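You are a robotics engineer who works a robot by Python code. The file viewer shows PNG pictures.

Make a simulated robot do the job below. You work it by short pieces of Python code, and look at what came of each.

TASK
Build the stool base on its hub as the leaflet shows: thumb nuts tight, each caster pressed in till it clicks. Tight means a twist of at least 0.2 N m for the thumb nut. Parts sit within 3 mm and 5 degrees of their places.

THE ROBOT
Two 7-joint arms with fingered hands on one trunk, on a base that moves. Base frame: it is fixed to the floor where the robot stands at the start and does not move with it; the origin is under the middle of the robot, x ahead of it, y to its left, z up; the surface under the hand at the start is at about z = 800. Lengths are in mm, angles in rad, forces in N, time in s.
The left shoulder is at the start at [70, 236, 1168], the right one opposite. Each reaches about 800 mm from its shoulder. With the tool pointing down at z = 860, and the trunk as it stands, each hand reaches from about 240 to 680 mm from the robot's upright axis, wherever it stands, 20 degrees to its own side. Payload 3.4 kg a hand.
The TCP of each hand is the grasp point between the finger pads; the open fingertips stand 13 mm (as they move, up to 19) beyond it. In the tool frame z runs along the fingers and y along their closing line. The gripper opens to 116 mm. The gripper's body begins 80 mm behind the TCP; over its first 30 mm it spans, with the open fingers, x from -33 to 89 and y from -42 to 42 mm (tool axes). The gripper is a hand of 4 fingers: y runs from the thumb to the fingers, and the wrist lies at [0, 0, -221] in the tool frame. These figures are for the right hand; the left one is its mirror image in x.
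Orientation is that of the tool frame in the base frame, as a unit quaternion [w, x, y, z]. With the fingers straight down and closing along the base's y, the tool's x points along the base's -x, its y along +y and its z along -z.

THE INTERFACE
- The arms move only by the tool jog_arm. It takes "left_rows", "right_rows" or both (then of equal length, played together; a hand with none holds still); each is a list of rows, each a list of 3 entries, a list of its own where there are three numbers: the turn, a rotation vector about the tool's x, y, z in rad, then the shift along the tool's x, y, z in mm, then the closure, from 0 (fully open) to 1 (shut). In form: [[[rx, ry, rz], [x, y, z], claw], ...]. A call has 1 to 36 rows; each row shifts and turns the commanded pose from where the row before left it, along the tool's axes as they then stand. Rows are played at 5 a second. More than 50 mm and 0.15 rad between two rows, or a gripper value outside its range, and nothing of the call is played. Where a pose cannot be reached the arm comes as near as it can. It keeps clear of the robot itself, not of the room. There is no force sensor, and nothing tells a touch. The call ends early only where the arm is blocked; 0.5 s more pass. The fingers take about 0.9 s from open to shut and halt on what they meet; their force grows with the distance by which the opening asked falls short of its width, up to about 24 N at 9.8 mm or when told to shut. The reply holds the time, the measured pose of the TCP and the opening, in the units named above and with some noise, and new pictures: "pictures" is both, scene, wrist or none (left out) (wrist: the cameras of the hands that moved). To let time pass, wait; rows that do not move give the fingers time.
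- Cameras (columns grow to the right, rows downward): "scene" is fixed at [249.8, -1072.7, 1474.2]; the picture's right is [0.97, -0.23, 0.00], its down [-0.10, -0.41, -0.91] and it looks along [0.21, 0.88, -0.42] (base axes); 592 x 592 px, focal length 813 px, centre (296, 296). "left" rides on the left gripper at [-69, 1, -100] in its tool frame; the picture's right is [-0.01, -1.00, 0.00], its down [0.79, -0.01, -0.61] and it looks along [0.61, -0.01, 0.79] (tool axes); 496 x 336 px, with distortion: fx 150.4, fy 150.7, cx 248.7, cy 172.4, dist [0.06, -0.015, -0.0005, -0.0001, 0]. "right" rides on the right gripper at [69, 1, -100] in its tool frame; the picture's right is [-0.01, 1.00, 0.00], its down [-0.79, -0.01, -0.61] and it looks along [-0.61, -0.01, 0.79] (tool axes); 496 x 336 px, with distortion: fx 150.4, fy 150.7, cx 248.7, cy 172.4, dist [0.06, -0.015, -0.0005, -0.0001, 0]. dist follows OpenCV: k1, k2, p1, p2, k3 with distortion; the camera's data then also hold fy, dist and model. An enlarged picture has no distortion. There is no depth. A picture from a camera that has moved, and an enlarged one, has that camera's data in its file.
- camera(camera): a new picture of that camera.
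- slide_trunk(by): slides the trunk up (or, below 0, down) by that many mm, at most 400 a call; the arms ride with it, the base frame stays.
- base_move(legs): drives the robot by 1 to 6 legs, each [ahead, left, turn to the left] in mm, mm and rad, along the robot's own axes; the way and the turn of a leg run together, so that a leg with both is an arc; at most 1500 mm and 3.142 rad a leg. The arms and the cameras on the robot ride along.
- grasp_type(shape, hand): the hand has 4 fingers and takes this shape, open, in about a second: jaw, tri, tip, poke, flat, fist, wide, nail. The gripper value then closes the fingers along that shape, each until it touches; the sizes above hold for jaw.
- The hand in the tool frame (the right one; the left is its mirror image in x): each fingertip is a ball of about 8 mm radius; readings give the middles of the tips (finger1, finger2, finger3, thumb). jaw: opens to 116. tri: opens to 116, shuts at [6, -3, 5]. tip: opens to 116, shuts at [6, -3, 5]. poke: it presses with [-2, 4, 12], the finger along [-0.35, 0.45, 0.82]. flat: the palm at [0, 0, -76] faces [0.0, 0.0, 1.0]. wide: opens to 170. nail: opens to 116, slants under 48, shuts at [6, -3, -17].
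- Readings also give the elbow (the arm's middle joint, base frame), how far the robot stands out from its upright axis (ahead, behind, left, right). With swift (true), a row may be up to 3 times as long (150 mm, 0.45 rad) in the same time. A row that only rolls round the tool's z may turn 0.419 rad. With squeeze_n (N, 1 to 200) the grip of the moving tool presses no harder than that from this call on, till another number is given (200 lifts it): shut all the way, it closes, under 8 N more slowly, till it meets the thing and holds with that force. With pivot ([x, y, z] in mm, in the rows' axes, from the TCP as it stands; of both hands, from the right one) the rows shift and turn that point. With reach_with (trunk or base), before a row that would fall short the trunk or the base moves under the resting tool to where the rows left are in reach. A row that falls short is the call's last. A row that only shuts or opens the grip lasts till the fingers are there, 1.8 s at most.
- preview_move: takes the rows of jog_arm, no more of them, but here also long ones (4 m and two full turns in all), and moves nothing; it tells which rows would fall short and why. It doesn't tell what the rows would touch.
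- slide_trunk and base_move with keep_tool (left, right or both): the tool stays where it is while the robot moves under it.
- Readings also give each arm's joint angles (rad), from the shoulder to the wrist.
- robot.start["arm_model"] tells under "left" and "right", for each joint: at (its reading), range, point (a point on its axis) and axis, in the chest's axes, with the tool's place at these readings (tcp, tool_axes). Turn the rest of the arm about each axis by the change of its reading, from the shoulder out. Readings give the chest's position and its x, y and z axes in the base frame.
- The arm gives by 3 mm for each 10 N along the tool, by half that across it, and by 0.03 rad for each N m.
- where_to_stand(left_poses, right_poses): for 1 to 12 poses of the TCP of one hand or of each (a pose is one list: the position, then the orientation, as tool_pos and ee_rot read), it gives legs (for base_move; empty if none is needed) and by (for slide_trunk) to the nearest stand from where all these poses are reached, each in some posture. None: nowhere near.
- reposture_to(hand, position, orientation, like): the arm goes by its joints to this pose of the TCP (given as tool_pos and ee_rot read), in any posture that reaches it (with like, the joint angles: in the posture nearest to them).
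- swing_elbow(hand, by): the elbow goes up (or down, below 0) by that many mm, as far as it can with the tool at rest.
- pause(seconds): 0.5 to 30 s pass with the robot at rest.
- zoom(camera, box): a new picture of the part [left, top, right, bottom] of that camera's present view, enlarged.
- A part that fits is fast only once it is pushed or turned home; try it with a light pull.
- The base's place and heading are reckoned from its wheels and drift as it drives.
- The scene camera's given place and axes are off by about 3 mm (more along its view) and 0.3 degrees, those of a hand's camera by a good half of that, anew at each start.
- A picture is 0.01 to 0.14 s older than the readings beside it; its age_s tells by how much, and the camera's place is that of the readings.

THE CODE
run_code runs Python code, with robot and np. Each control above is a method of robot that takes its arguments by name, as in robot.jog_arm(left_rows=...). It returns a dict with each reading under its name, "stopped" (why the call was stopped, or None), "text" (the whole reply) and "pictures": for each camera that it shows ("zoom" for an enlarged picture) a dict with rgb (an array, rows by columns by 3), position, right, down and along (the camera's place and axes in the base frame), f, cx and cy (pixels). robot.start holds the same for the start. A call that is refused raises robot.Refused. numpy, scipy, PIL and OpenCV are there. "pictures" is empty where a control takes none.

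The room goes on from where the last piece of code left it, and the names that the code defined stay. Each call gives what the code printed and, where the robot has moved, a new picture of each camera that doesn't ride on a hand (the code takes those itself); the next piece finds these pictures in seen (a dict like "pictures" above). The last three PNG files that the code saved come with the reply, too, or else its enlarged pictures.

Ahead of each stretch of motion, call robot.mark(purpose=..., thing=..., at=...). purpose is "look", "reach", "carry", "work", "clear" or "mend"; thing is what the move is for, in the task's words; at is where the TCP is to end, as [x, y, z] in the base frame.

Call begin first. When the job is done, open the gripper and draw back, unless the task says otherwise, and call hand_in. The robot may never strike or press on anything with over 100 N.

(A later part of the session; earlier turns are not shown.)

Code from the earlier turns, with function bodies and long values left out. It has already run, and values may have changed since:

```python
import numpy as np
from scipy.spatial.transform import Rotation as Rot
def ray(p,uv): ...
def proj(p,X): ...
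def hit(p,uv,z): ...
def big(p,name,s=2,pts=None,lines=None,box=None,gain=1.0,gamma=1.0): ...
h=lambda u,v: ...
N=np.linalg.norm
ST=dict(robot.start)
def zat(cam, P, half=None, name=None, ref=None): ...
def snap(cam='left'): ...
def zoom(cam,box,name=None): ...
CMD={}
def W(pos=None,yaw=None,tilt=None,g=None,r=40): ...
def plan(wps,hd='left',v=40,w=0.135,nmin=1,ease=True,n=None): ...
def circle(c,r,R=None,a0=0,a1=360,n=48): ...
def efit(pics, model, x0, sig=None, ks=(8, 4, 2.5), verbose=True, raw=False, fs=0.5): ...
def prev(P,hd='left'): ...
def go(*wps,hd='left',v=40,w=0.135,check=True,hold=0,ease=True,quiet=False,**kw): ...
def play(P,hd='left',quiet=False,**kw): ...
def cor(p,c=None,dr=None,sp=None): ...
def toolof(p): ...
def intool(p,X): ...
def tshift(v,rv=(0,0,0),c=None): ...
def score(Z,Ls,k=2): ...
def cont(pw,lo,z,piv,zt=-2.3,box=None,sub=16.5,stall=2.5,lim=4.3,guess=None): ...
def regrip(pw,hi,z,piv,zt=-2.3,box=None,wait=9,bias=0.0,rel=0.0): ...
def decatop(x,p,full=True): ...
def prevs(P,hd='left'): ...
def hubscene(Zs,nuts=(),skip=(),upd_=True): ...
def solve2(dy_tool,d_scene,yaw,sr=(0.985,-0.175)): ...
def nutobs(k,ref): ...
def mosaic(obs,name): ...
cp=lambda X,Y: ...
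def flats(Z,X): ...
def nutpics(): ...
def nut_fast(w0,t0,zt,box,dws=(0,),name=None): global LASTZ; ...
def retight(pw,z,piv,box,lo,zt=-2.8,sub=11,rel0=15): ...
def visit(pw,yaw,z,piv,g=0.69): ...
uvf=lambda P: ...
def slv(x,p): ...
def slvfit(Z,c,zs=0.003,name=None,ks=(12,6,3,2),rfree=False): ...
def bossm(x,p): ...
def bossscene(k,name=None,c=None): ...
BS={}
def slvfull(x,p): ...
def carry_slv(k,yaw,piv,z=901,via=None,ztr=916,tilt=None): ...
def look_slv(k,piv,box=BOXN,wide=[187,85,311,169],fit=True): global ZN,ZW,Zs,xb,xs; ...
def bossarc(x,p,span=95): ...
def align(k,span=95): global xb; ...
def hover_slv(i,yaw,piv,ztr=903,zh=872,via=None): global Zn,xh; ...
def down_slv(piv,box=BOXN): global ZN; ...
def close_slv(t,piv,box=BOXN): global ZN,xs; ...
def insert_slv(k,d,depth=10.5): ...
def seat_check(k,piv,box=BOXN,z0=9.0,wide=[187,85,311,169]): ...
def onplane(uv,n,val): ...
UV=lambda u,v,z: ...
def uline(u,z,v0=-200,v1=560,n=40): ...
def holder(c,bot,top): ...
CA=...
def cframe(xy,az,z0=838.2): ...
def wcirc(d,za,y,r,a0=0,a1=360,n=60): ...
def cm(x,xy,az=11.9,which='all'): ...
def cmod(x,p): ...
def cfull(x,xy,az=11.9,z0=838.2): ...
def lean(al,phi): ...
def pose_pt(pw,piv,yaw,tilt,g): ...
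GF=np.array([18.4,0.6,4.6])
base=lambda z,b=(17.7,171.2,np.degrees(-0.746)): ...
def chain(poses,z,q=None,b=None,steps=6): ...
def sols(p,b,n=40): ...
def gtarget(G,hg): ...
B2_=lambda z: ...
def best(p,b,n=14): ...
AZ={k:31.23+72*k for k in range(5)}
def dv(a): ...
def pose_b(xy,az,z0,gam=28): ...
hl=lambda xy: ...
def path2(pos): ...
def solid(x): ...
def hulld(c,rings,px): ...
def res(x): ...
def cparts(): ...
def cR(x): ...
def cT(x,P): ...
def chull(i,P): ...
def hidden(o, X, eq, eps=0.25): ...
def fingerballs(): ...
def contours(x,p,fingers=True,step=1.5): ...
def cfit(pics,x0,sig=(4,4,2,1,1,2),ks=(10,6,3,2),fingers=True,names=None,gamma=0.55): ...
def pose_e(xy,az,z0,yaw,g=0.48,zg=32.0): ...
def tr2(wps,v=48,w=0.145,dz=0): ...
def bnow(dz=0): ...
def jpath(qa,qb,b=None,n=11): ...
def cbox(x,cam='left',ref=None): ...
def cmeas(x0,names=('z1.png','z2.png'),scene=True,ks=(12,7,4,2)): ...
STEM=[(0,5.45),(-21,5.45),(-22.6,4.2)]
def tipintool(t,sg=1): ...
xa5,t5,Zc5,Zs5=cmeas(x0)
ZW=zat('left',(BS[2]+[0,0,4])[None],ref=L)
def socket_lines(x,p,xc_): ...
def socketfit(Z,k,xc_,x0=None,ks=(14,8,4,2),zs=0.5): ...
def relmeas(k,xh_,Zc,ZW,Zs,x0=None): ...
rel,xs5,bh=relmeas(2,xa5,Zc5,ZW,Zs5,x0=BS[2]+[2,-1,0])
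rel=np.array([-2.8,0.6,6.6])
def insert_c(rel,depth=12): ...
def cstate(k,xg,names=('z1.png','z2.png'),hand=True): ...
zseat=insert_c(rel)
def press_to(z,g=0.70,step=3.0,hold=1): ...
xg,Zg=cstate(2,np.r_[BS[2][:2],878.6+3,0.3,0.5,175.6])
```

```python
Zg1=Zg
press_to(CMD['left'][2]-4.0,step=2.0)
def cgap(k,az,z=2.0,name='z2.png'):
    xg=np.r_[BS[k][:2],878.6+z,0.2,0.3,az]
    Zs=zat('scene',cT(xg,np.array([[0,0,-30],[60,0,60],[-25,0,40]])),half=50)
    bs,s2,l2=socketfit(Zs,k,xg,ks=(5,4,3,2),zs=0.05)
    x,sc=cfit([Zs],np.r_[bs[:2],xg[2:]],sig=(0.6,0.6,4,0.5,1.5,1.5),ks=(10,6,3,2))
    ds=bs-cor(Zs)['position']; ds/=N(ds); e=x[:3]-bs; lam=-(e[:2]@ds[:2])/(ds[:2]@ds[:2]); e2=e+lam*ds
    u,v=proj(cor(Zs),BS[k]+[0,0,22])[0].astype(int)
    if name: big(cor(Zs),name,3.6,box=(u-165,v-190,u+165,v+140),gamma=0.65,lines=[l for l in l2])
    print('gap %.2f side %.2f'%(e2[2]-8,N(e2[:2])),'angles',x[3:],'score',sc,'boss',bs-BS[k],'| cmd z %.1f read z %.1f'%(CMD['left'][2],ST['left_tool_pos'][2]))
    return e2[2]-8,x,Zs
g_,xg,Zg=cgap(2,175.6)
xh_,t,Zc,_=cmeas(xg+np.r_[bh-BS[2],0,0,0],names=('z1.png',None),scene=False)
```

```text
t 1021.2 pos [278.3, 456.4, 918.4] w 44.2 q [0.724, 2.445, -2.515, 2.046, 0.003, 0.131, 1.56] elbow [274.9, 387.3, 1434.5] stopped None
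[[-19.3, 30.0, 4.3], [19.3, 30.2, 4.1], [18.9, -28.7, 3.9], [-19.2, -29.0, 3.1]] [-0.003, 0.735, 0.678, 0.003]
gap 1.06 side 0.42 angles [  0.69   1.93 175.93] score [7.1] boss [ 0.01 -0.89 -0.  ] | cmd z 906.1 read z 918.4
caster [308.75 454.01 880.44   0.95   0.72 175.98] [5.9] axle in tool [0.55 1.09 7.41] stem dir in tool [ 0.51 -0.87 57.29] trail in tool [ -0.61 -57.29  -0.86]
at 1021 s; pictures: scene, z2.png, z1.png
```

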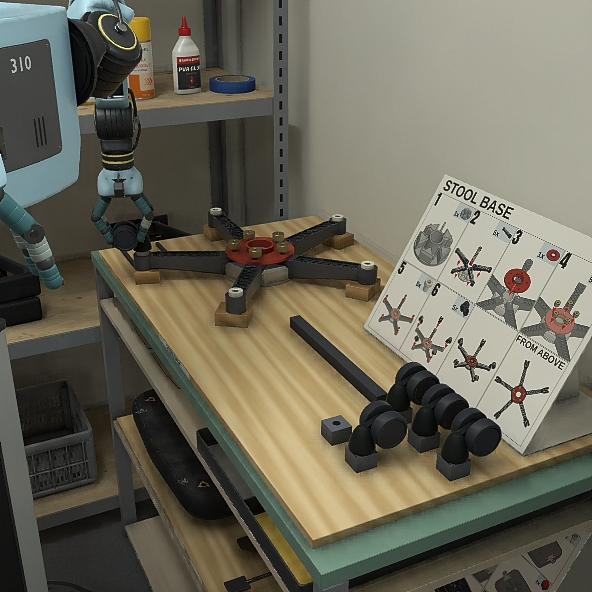

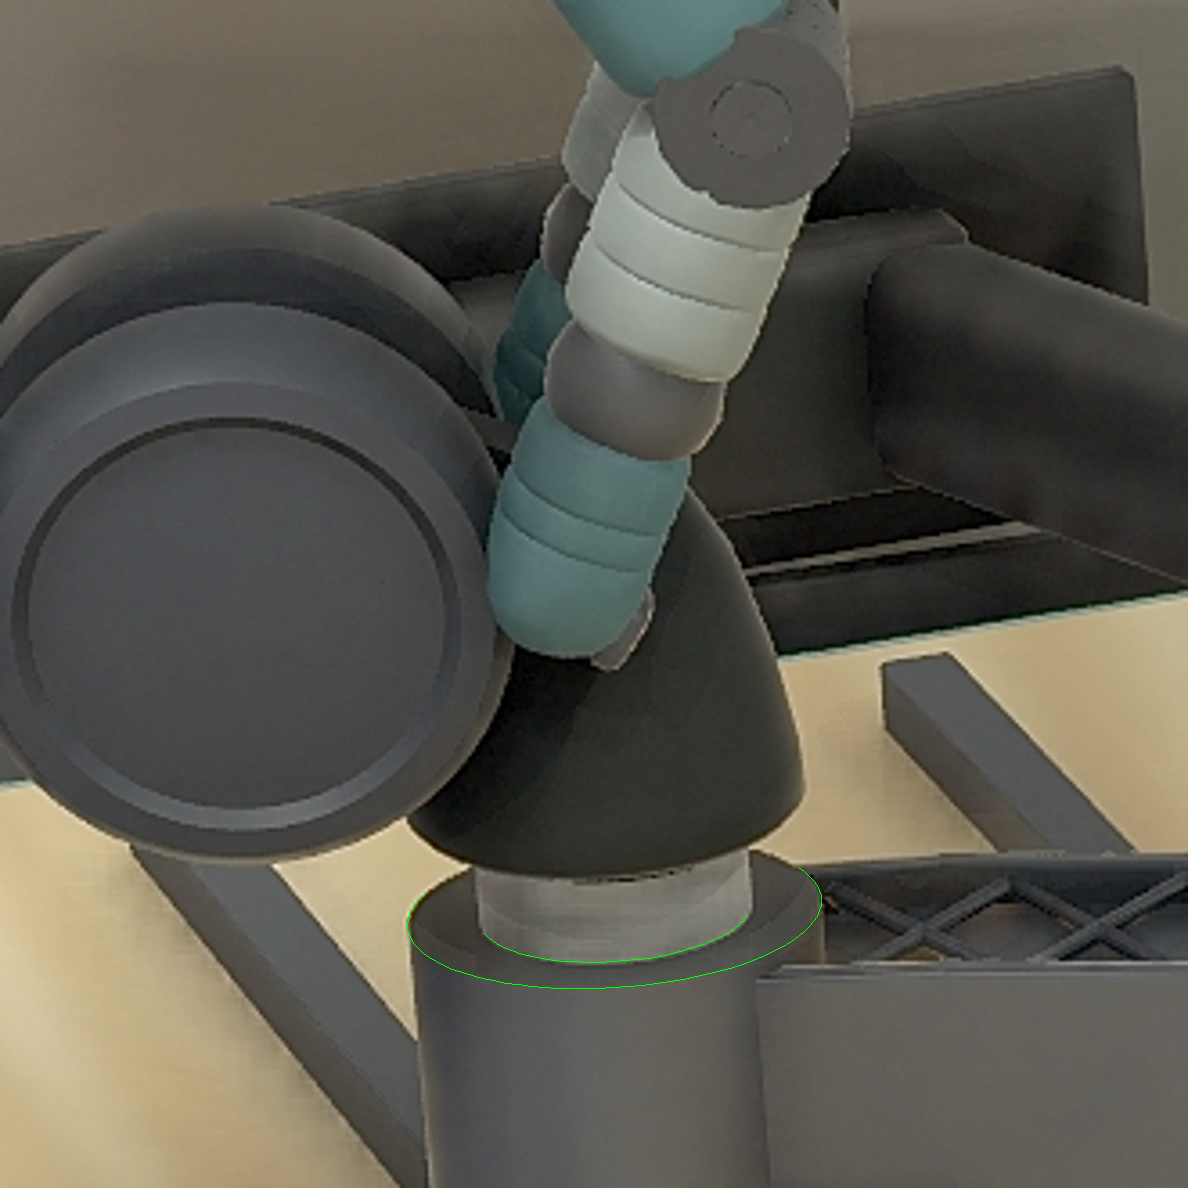

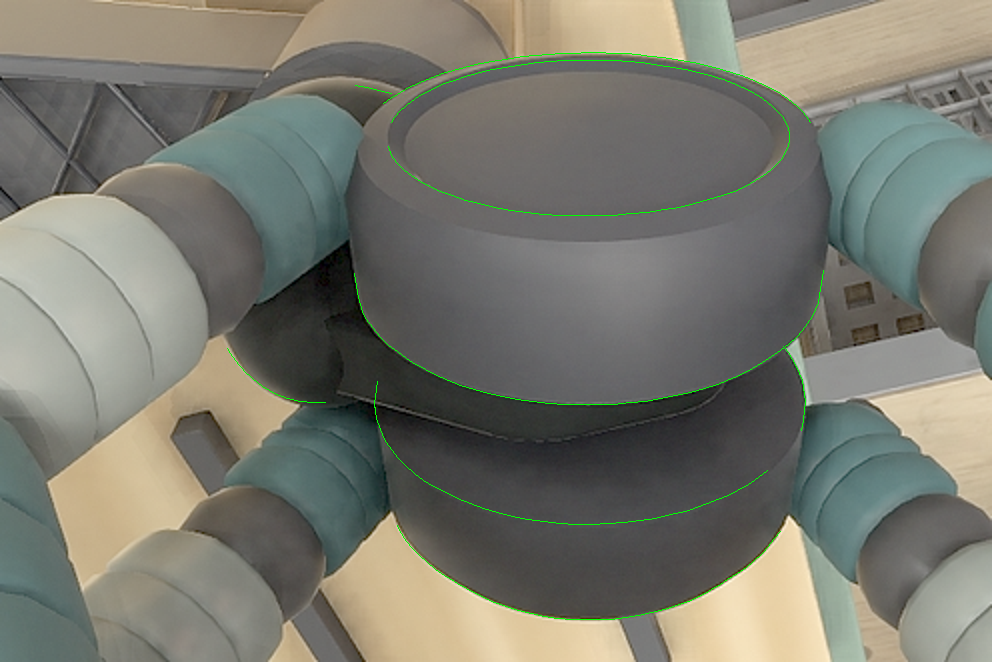

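```python
press_to(922.0,step=4.0)
g_,xg,Zg=cgap(2,175.6,z=2.5)
xh_,t,Zc,_=cmeas(xg+np.r_[bh-BS[2],0,0,0],names=('z1.png',None),scene=False)
```

```text
t 1022.4 pos [279.2, 456.1, 919.2] w 44.1 q [0.703, 2.456, -2.505, 2.063, 0.007, 0.138, 1.557] elbow [274.8, 385.3, 1437.1] stopped None
[[-19.3, 30.0, 4.3], [19.3, 30.2, 4.1], [18.9, -28.7, 3.9], [-19.5, -29.2, 4.5]] [-0.002, 0.735, 0.678, -0.001]
gap 1.06 side 0.37 angles [  0.55   2.03 175.98] score [6.9] boss [0.26 0.42 0.  ] | cmd z 922.0 read z 919.2
caster [309.92 455.08 882.12   1.04   1.04 176.  ] [5.9] axle in tool [0.45 1.03 8.65] stem dir in tool [ 0.89 -1.06 57.28] trail in tool [ -0.66 -57.29  -1.05]
at 1022 s; pictures: scene, z2.png, z1.png
```

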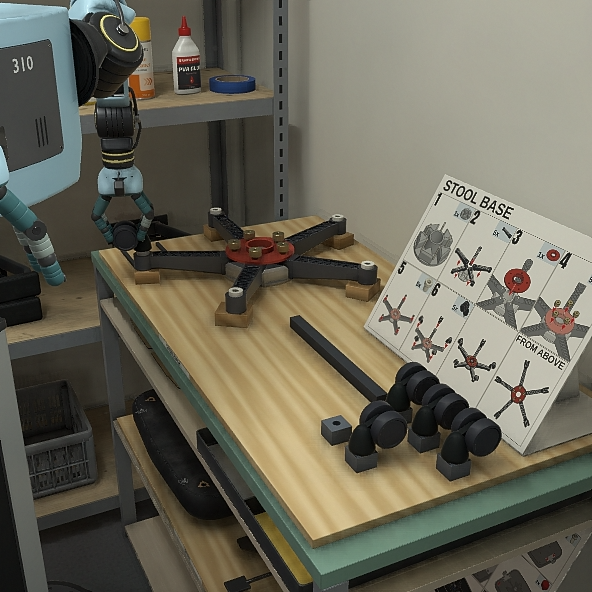

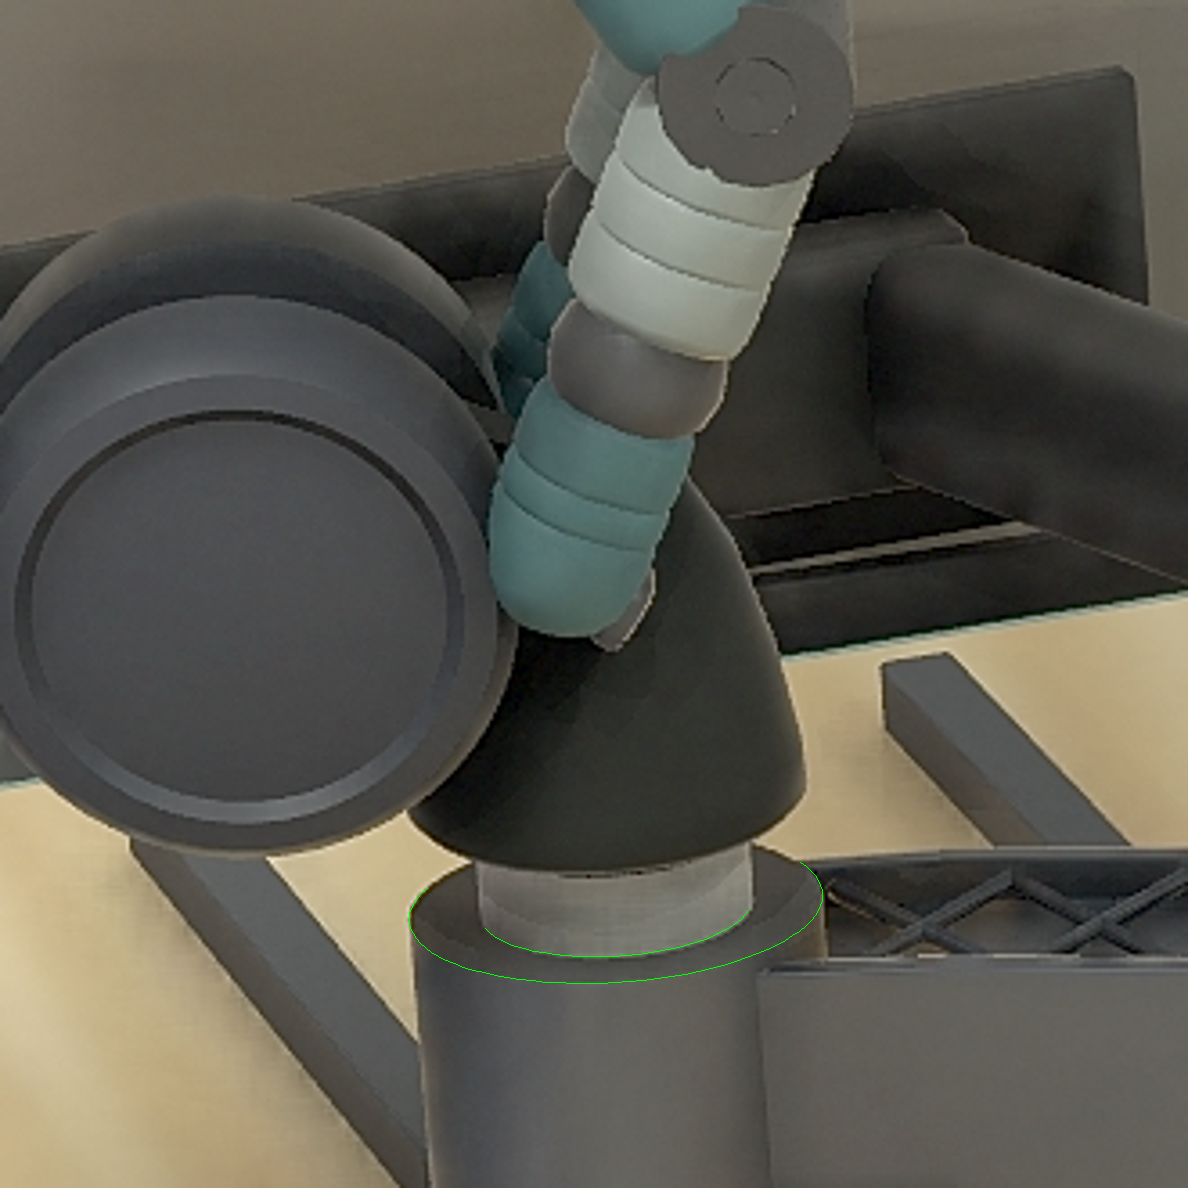

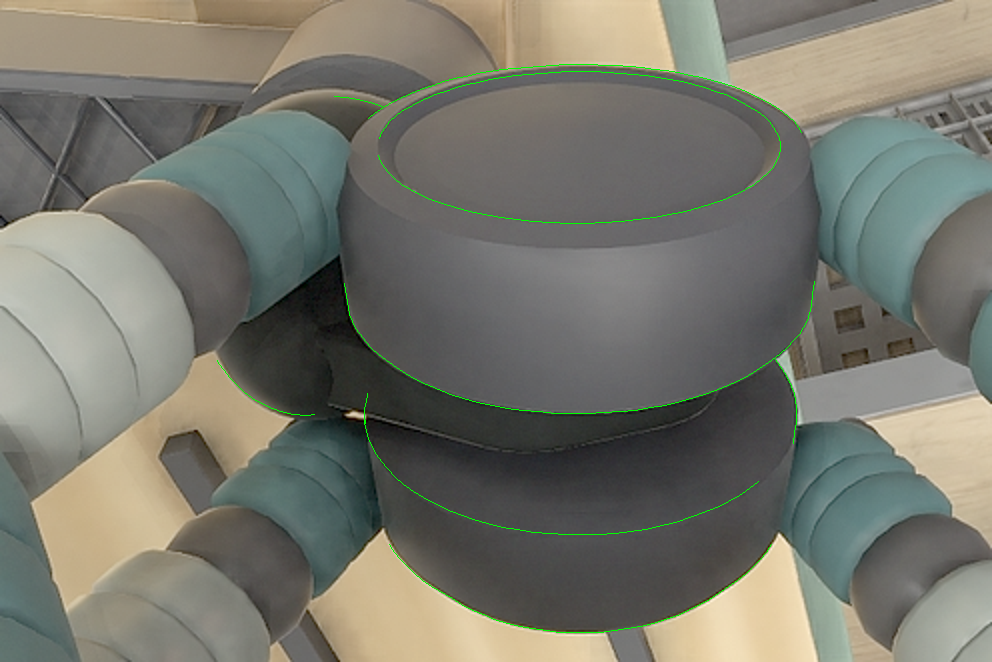

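```python
press_to(924.5,step=2.5)
g_,xg,Zg=cgap(2,175.6,z=2.5)
xh_,t,Zc,_=cmeas(xg+np.r_[bh-BS[2],0,0,0],names=('z1.png',None),scene=False)
```

```text
t 1023.0 pos [279.0, 457.5, 922.1] w 44.1 q [0.693, 2.457, -2.498, 2.066, 0.009, 0.141, 1.559] elbow [276.8, 385.2, 1439.5] stopped None
[[-19.3, 30.0, 4.3], [19.3, 30.2, 4.1], [18.9, -28.7, 3.9], [-19.5, -29.2, 4.5]] [-0.002, 0.735, 0.678, -0.002]
gap 3.75 side 0.16 angles [  0.61   2.11 175.96] score [6.8] boss [ 0.36 -0.73  0.01] | cmd z 924.5 read z 922.1
caster [311.45 453.66 883.31   0.9    1.39 175.99] [5.9] axle in tool [0.42 1.03 8.68] stem dir in tool [ 0.8  -1.19 57.28] trail in tool [ -0.66 -57.28  -1.18]
at 1023 s; pictures: scene, z2.png, z1.png
```

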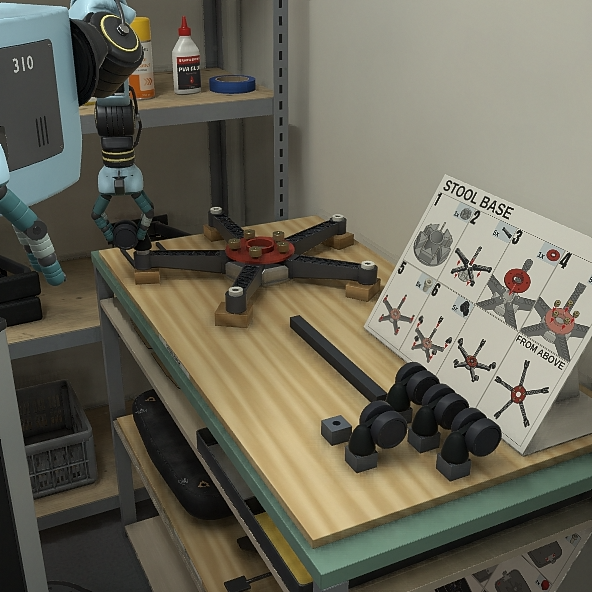

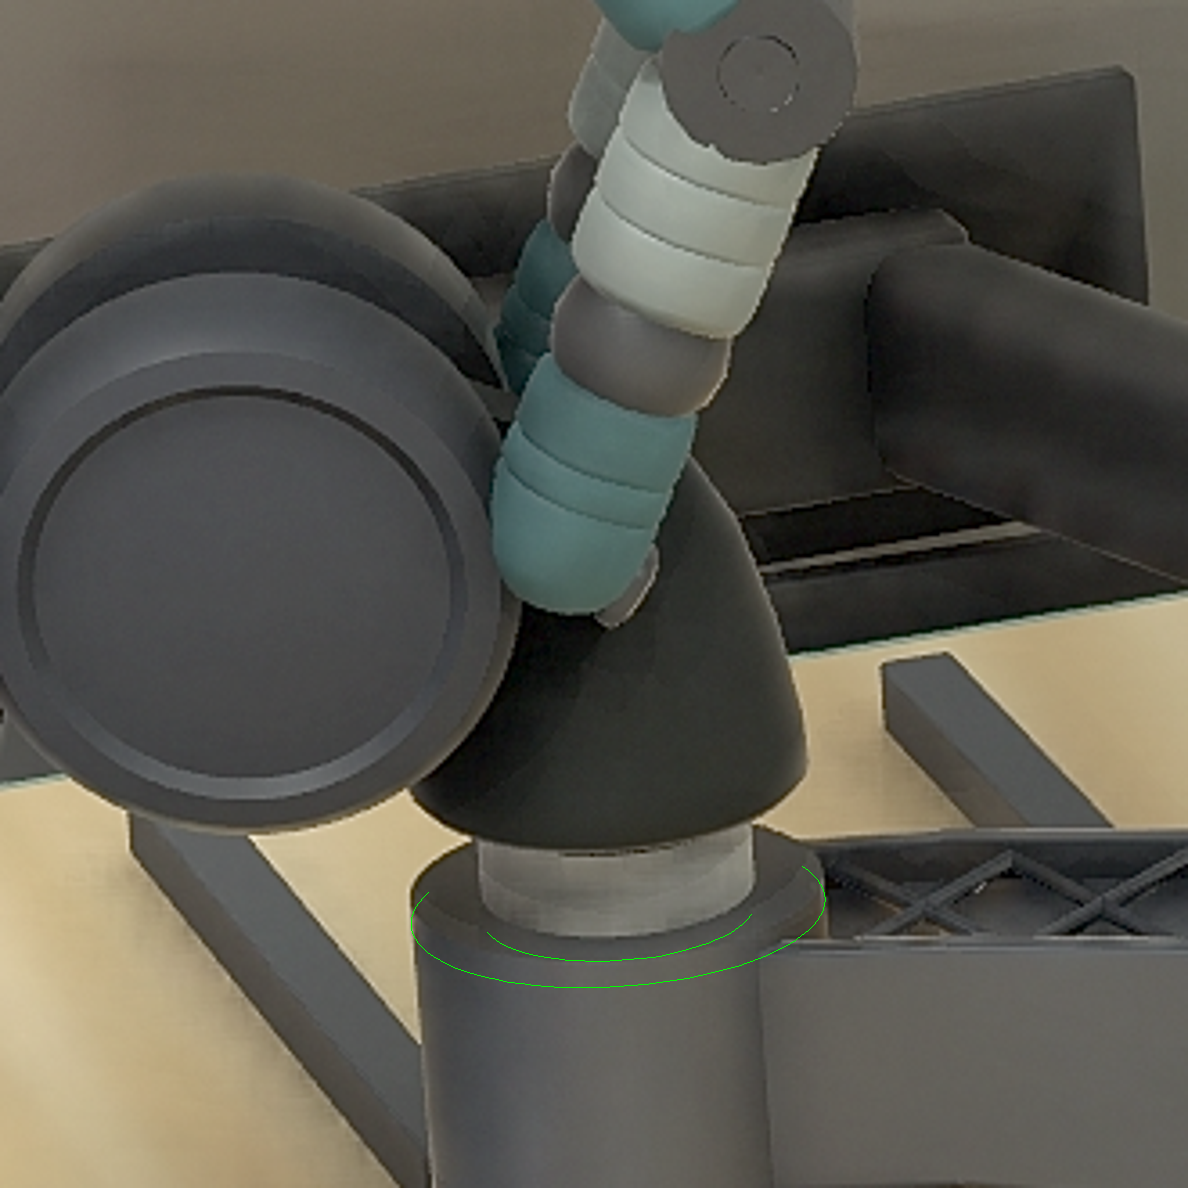

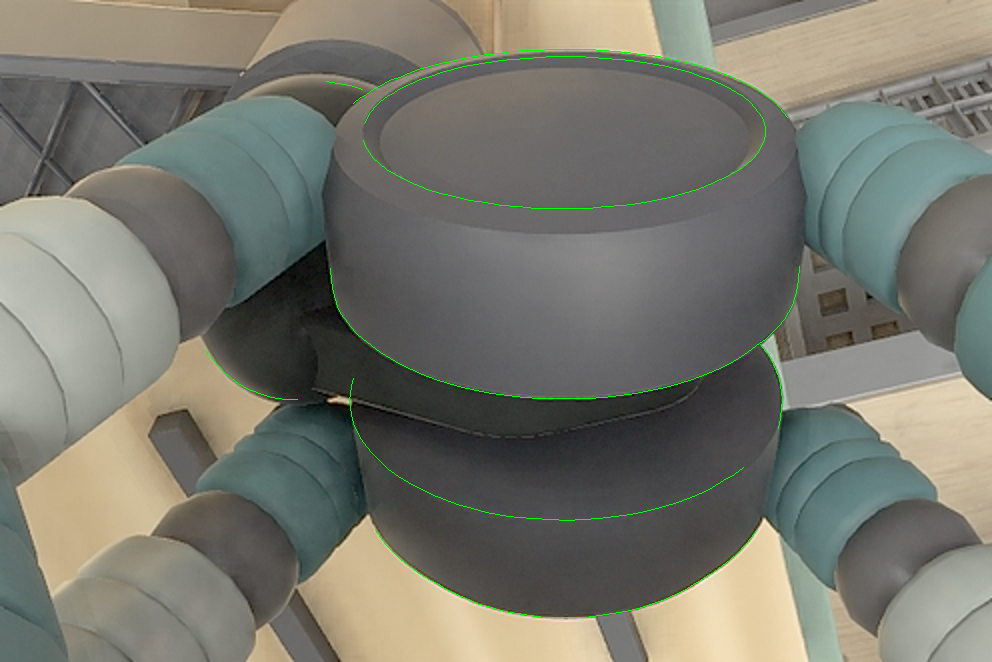

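```python
robot.mark(purpose='clear',thing='caster',at=[float(CMD['left'][0]),float(CMD['left'][1]),965.0])
c=CMD['left'].copy(); P=np.array([np.r_[c[:2],z,c[3:6],g] for z,g in ((922.0,0.70),(919.8,0.70),(919.8,0.70),(919.8,0.47))]); play(P)
g_,xg,Zg=cgap(2,175.6,z=1.5); ZG2=Zg; print(ST['left_fingertips'])
# lattice crossings of the leg, from the stored pictures
cw=cor(ZW); cs=cor(Zs5); Rk=Rot.from_euler('z',AZ[2],degrees=True)
for a,b in (((208,294),(902,887)),((51,289),(980,882))):
    for z in (-3,-4,-5,-6): print(z,Rk.inv().apply(hit(cw,h(*a),bh[2]+z)-bh),Rk.inv().apply(hit(cs,h(*b),BS[2][2]+z)-BS[2]))
```

```text
t 1024.8 pos [279.7, 455.7, 921.5] w 61.6 q [0.705, 2.456, -2.506, 2.059, 0.007, 0.141, 1.552] elbow [275.0, 384.1, 1440.5] stopped None
gap 1.05 side 0.37 angles [  0.56   1.92 176.07] score [7.3] boss [ 0.23 -0.9   0.  ] | cmd z 919.8 read z 921.5
[[-18.7, 38.7, 4.6], [19.1, 39.2, 4.8], [18.6, -39.2, 3.2], [-18.6, -38.5, 4.9]]
-3 [-28.1   0.2  -3. ] [-25.9   -2.18  -3.  ]
-4 [-28.44  -0.18  -4.  ] [-25.87  -4.71  -4.  ]
-5 [-28.79  -0.56  -5.  ] [-25.83  -7.24  -5.  ]
-6 [-29.13  -0.93  -6.  ] [-25.8   -9.77  -6.  ]
-3 [-44.12   0.57  -3.  ] [-38.91  -2.38  -3.  ]
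-4 [-44.55   0.2   -4.  ] [-38.89  -4.91  -4.  ]
-5 [-44.98  -0.18  -5.  ] [-38.88  -7.44  -5.  ]
-6 [-45.41  -0.56  -6.  ] [-38.87  -9.97  -6.  ]
at 1025 s; pictures: scene, z2.png
```

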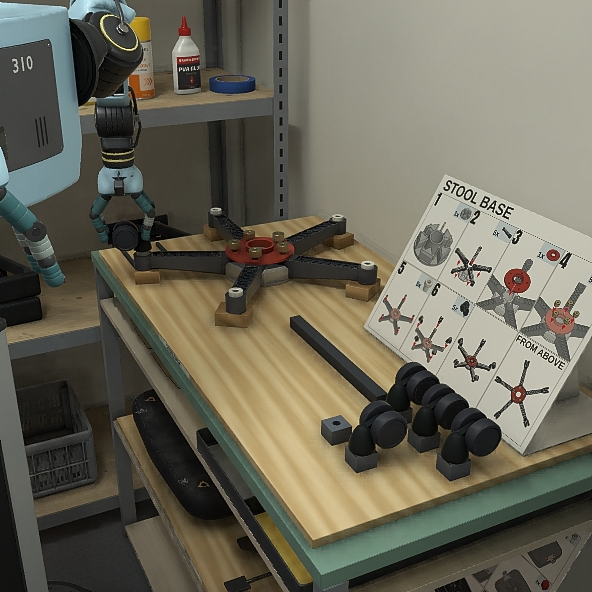

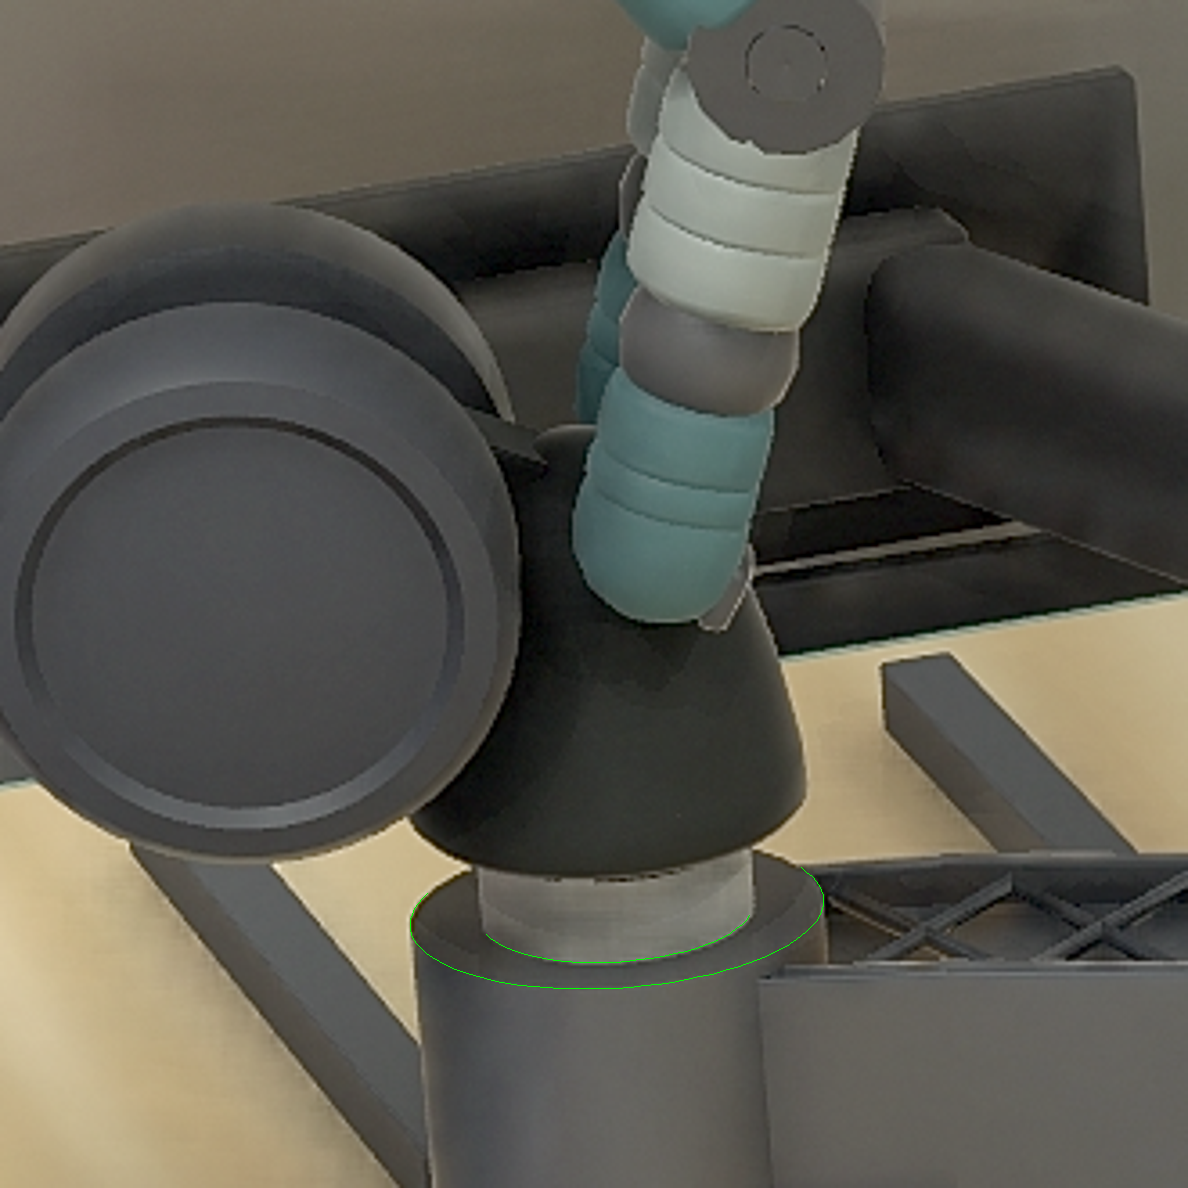

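```python
cg=cor(ZG2); u,v=proj(cg,BS[2]+[0,0,22])[0].astype(int); bs2,_,_=socketfit(ZG2,2,xg,ks=(5,4,3,2),zs=0.05); bs2=BS[2]+[0.23,0,-0.35]
def onplane(c,uv,p0,n):
    d=ray(c,uv); o=c['position']; X=o+d*(((p0-o)@n)/(d@n))[:,None]; return X[0] if len(X)==1 else X
for px in ((918,922),(1101,922)):
    uv=((px[0]+.5)/3.6-.5+u-165,(px[1]+.5)/3.6-.5+v-190); print(Rk.inv().apply(onplane(cg,uv,bs2,Rk.apply([0,1,0]))-bs2))
ZL2=zoom('scene',[135,215,235,315]); big(cor(ZL2),'z1.png',3,box=(0,190,400,400),gamma=0.6)
```

```text
[-27.56  -0.    -2.75]
[-44.44   0.    -3.82]
at 1025 s; pictures: z1.png
```

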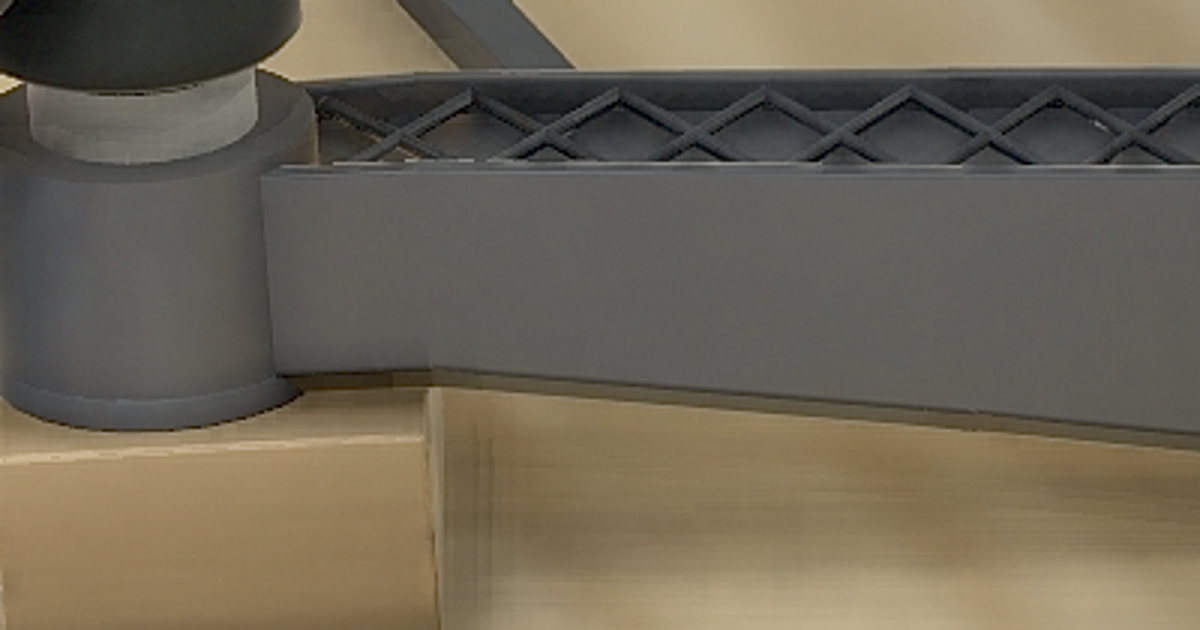

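```python
c2=cor(ZL2); LAT=[]
for px in ((399,138),(546,137),(694,136),(841,136),(990,134),(1138,134)):
    uv=((px[0]+.5)/3-.5,(px[1]+.5)/3-.5+190); LAT.append(Rk.inv().apply(onplane(c2,uv,bs2,Rk.apply([0,1,0]))-bs2))
LAT=np.array(LAT); print(LAT)
ZGB=8.0
def pose_b(xy,az,z0,gam=28,g=0.515): return pose_pt(np.r_[xy,z0+ZGB],GF,az,lean(gam,az),g)
PBp=pose_b(CA['B']+[-0.3,-1.2],11.9,838.2); PB1=pose_b(BS[1][:2],AZ[1],878.6+1); print(PBp,PB1)
c=CMD['left']
def toB(mid): return [W(c[:3]+[0,0,48],r=18),W(UV(*mid,968),yaw=c[3]-95,r=130),W(UV(520,-200,945),yaw=55,tilt=lean(16,11.9),g=0.515,r=100),W(PBp[:3]+[0,0,62],yaw=11.9,tilt=PBp[4:6],r=15),W(PBp[:3]+[0,0,40])]
for mid in ((640,280),(675,295),(710,300)):
    wps=toB(mid); wps[-1]['r']=0
    print(mid,tr2(wps+[W(PBp[:3])],v=46,w=0.146))
    w2=wps+[W(PBp[:3],r=0),W(PBp[:3]+[0,0,80],r=30),W(UV(600,120,950),yaw=58,tilt=lean(28,58),r=140),W(PB1[:3]+[0,0,50],yaw=PB1[3],tilt=PB1[4:6],r=0),W(PB1[:3]-[0,0,12])]
    print('   ',tr2(w2,v=46,w=0.146))
```

```text
[[ -28.06    0.     -3.94]
 [ -44.33    0.     -4.86]
 [ -60.78    0.     -5.8 ]
 [ -77.17    0.     -6.84]
 [ -93.85    0.     -7.67]
 [-110.47    0.     -8.73]]
[ 549.79 -230.66  858.9    11.9     5.77  -27.4     0.52] [487.15 680.4  900.3  103.23  27.26   6.41   0.52]
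(640, 280) (33, 'left hand would fall short: row 28, 29, 30, 31, 32, 33 (row 28: joint 1, 2 at its end (1 is at the shoulder); short by 24.0 mm and 0.105 rad; another posture of the arm reaches the last pose; with reach_with the robot looks for a place from which the rows are in reach)')
    (28, 'left hand would fall short: row 14, 15, 16, 17, 18, 19, 28 (row 14: joint 1, 2 at its end (1 is at the shoulder); short by 26.0 mm and 0.122 rad; another posture of the arm reaches the last pose; with reach_with the robot looks for a place from which the rows are in reach)')
(675, 295) (33, 'left hand would fall short: row 28, 29, 30, 31, 32, 33 (row 28: joint 1, 2 at its end (1 is at the shoulder); short by 24.0 mm and 0.105 rad; another posture of the arm reaches the last pose; with reach_with the robot looks for a place from which the rows are in reach)')
    (28, 'left hand would fall short: row 14, 15, 16, 17, 18, 19, 28 (row 14: joint 1, 2 at its end (1 is at the shoulder); short by 26.0 mm and 0.122 rad; another posture of the arm reaches the last pose; with reach_with the robot looks for a place from which the rows are in reach)')
(710, 300) (33, 'left hand would fall short: row 28, 29, 30, 31, 32, 33 (row 28: joint 1, 2 at its end (1 is at the shoulder); short by 23.0 mm and 0.105 rad; another posture of the arm reaches the last pose; with reach_with the robot looks for a place from which the rows are in reach)')
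    (28, 'left hand would fall short: row 14, 15, 16, 17, 18, 19, 28 (row 14: joint 1, 2 at its end (1 is at the shoulder); short by 26.0 mm and 0.105 rad; another posture of the arm reaches the last pose; with reach_with the robot looks for a place from which the rows are in reach)')
at 1025 s; pictures: scene
```

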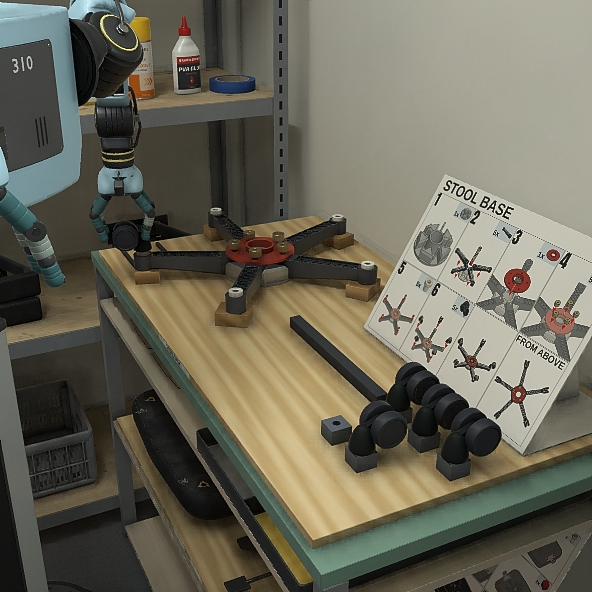

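```python
LAT=np.array([[-28.0,0,-3.3],[-44.4,0,-4.3],[-60.8,0,-5.3],[-77.2,0,-6.3],[-93.7,0,-7.2],[-110.2,0,-8.2]])
def toB(mid,zz,f): return [W(c[:3]+[0,0,45],r=16),W(UV(480,375,958),yaw=c[3]-f*0.3,r=40),W(UV(*mid,zz),yaw=c[3]-f,r=120),W(UV(520,-200,940),yaw=55,tilt=lean(16,11.9),g=0.515,r=100),W(PBp[:3]+[0,0,62],yaw=11.9,tilt=PBp[4:6],r=15),W(PBp[:3]+[0,0,40],r=0)]
for mid in ((660,300),(700,330),(740,340)):
  for zz in (920,):
    for f in (70,110):
      n,tx=tr2(toB(mid,zz,f)+[W(PBp[:3])],v=46,w=0.146); print(mid,zz,f,n,tx[:120])
```

```text
(660, 300) 920 70 33 left hand would fall short: row 28, 29, 30, 31, 32, 33 (row 28: joint 1, 2 at its end (1 is at the shoulder); short by 2
(660, 300) 920 110 33 left hand would fall short: row 28, 29, 30, 31, 32, 33 (row 28: joint 1, 2 at its end (1 is at the shoulder); short by 2
(700, 330) 920 70 33 left hand would fall short: row 28, 29, 30, 31, 32, 33 (row 28: joint 1, 2 at its end (1 is at the shoulder); short by 2
(700, 330) 920 110 33 every row is in reach
(740, 340) 920 70 33 left hand would fall short: row 28, 29, 30, 31, 32, 33 (row 28: joint 1, 2 at its end (1 is at the shoulder); short by 2
(740, 340) 920 110 33 every row is in reach
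at 1025 s; pictures: scene
```

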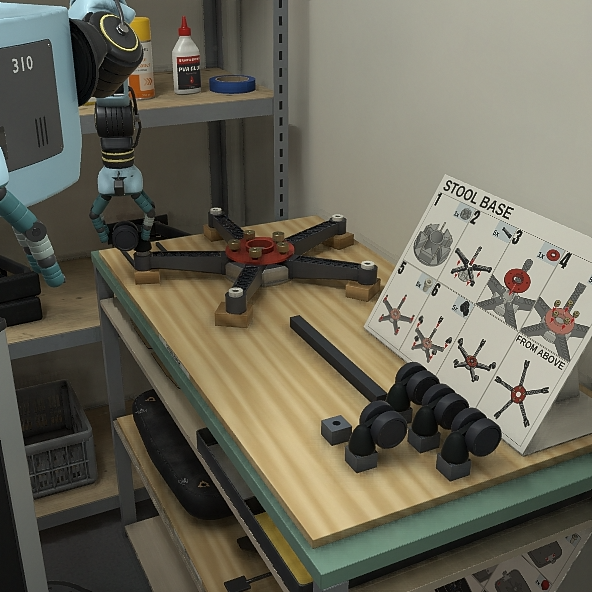

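```python
for mid in ((640,280),(680,310),(720,335)):
    for f in (110,135,160):
      n,tx=tr2(toB(mid,922,f)+[W(PBp[:3])],v=46,w=0.146); print(mid,f,n,tx[:100])
wps=toB((700,325),922,140)
w2=wps+[W(PBp[:3],r=0),W(PBp[:3]+[0,0,80],r=30),W(UV(600,120,950),yaw=58,tilt=lean(28,58),r=140),W(PB1[:3]+[0,0,50],yaw=PB1[3],tilt=PB1[4:6],r=0),W(PB1[:3]-[0,0,12])]
print('   ',tr2(w2,v=46,w=0.146))
```

```text
(640, 280) 110 33 left hand would fall short: row 28, 29, 30, 31, 32, 33 (row 28: joint 1, 2 at its end (1 is at the s
(640, 280) 135 34 every row is in reach
(640, 280) 160 18 every row is in reach
(680, 310) 110 33 every row is in reach
(680, 310) 135 35 every row is in reach
(680, 310) 160 19 every row is in reach
(720, 335) 110 33 every row is in reach
(720, 335) 135 35 every row is in reach
(720, 335) 160 19 every row is in reach
    (29, 'every row is in reach')
at 1025 s; pictures: scene
```

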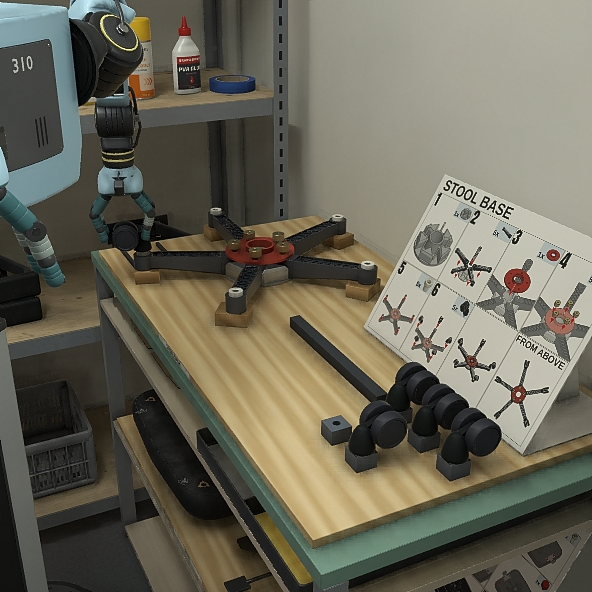

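```python
wps=toB((680,310),922,128); P=plan(wps,v=48,w=0.148); print(len(P),prev(P))
assert len(P)<=36 and prev(P).startswith('every')
robot.mark(purpose='reach',thing='caster',at=[float(x) for x in PBp[:3]])
play(P)
x0=np.r_[CA['B']+[-0.8,-2],839,0,0,11.9]; STEM0=STEM; STEM=None
xb1,t,Zc,Zs_=cmeas(x0,ks=(16,9,4,2)); L=snap('left'); big(cor(L),'z3.png',2,gamma=0.7)
```

```text
34 every row is in reach
t 1032.9 pos [551.0, -230.5, 900.6] w 57.5 q [1.007, 0.367, -1.428, 1.353, -2.522, 1.581, 0.417] elbow [473.1, 45.7, 1161.2] stopped None
caster [ 537.04 -231.45  836.94    0.1     1.01   11.91] [7.1] axle in tool [-1.5   2.35 38.73] stem dir in tool [27.54  0.28 50.25] trail in tool [-50.24  -0.22  27.54]
at 1033 s; pictures: scene, z1.png, z2.png, z3.png
```

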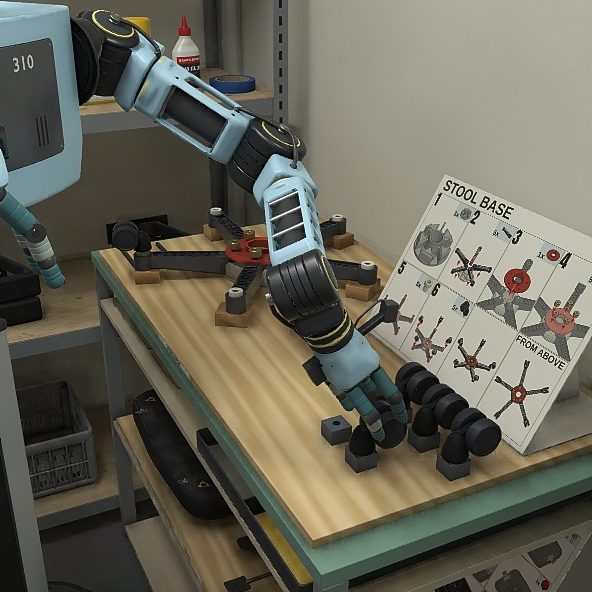

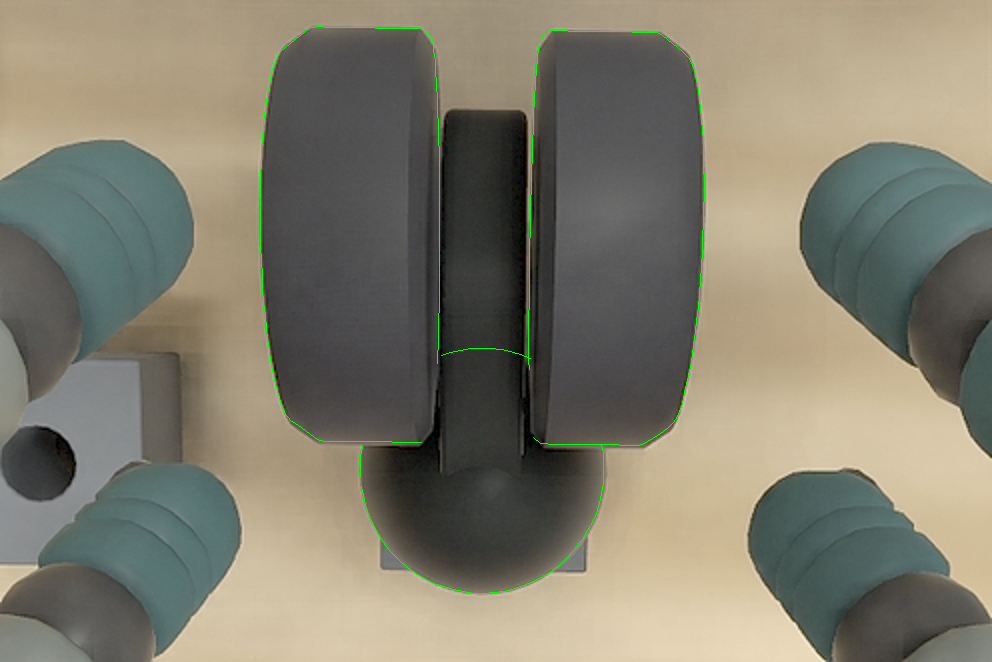

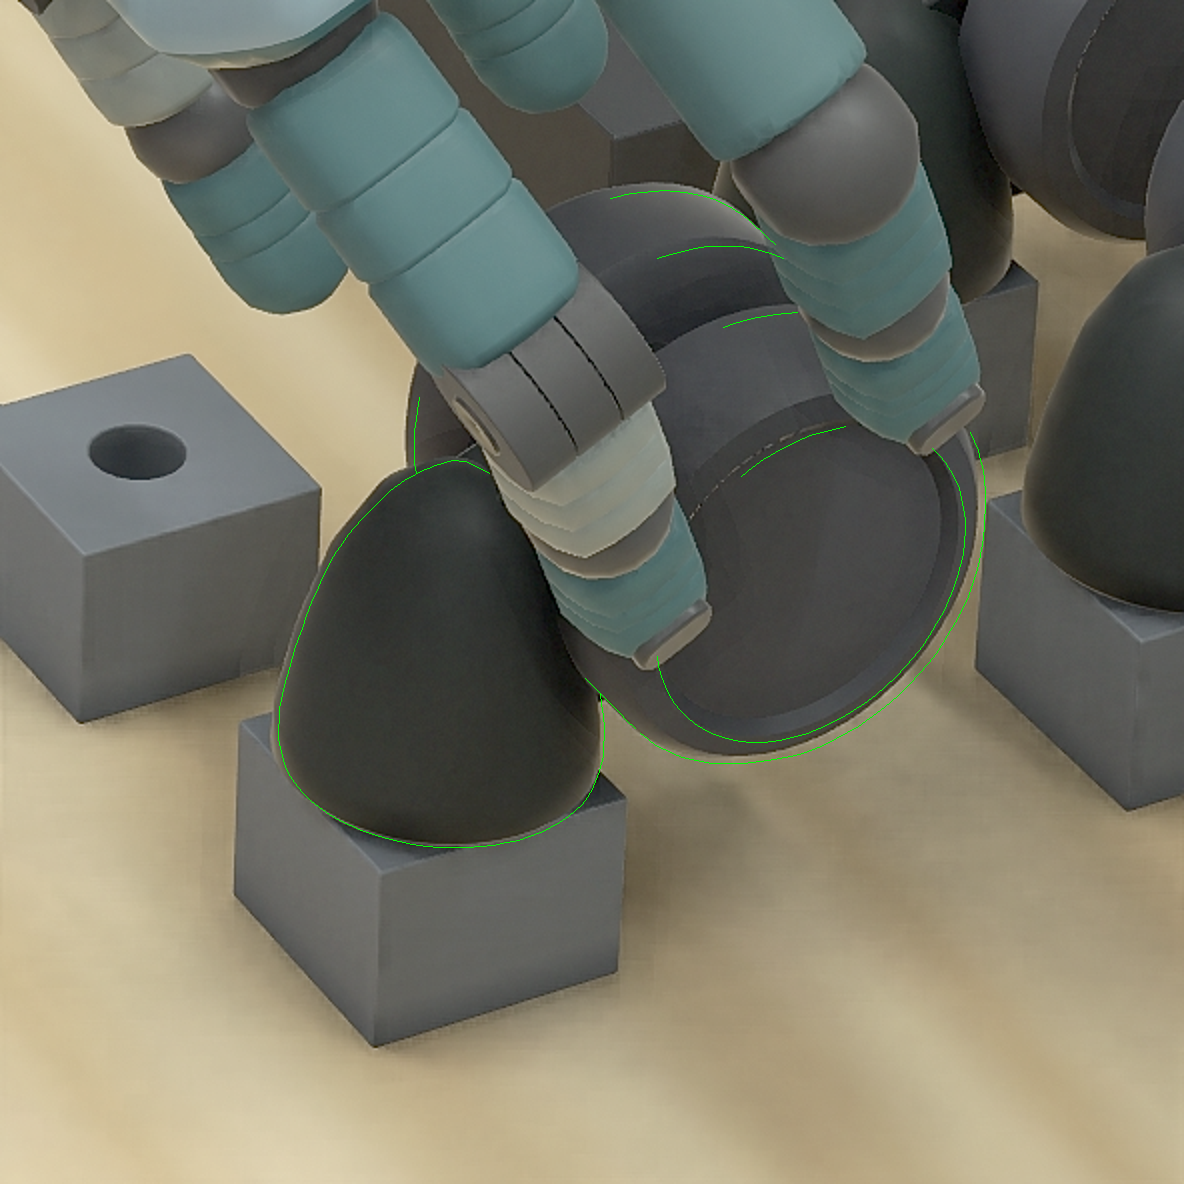

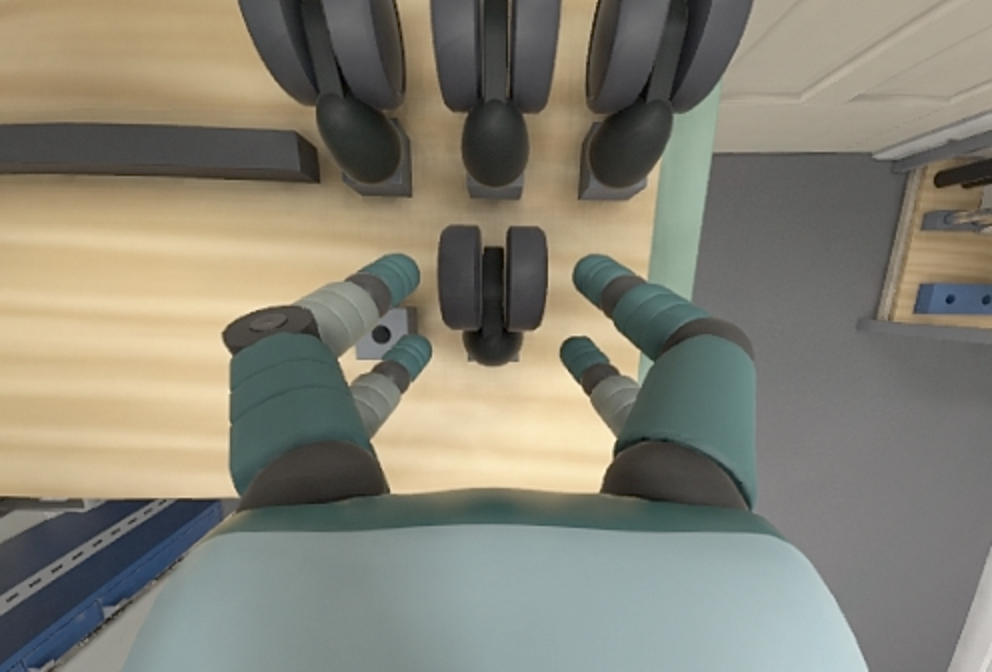

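```python
xb1,sc=cfit([Zc],np.r_[xb1[:2],838.2,0,0,11.9],sig=(4,4,0.05,0.05,0.05,1),ks=(8,5,3,2)); print(xb1,sc)
GB=np.array([18.4,0.8,4.6])
t=intool(Zc,cT(xb1,[0,0,ZGB+0.7])); pos,yaw,tl=tshift(t-GB); print(t,pos)
go(W([pos[0],pos[1],pos[2]+24],r=5),W(pos),v=14,hold=1)
xb2,t,Zc,Zs_=cmeas(xb1); print('cone point in tool',intool(Zc,cT(xb2,[0,0,ZGB])),ST['left_fingertips'])
```

```text
[ 537.05 -231.46  837.      0.08    0.98   11.91] [7.1]
[36.41  2.57 41.94] [ 551.02 -228.6   857.48]
t 1034.2 pos [551.8, -229.9, 857.9] w 57.5 q [0.96, 0.321, -1.461, 1.23, -2.555, 1.48, 0.422] elbow [459.1, 41.4, 1153.3] stopped None
caster [ 536.7  -232.81  837.7    -0.07    0.85   11.97] [7.4] axle in tool [-18.97   0.36   0.99] stem dir in tool [27.46  0.05 50.29] trail in tool [-50.29  -0.36  27.46]
cone point in tool [19.3   0.58  4.93] [[-19.5, 37.0, 5.2], [19.7, 37.2, 5.2], [19.5, -37.0, 3.5], [-18.7, -36.6, 5.5]]
at 1034 s; pictures: scene, z1.png, z2.png
```

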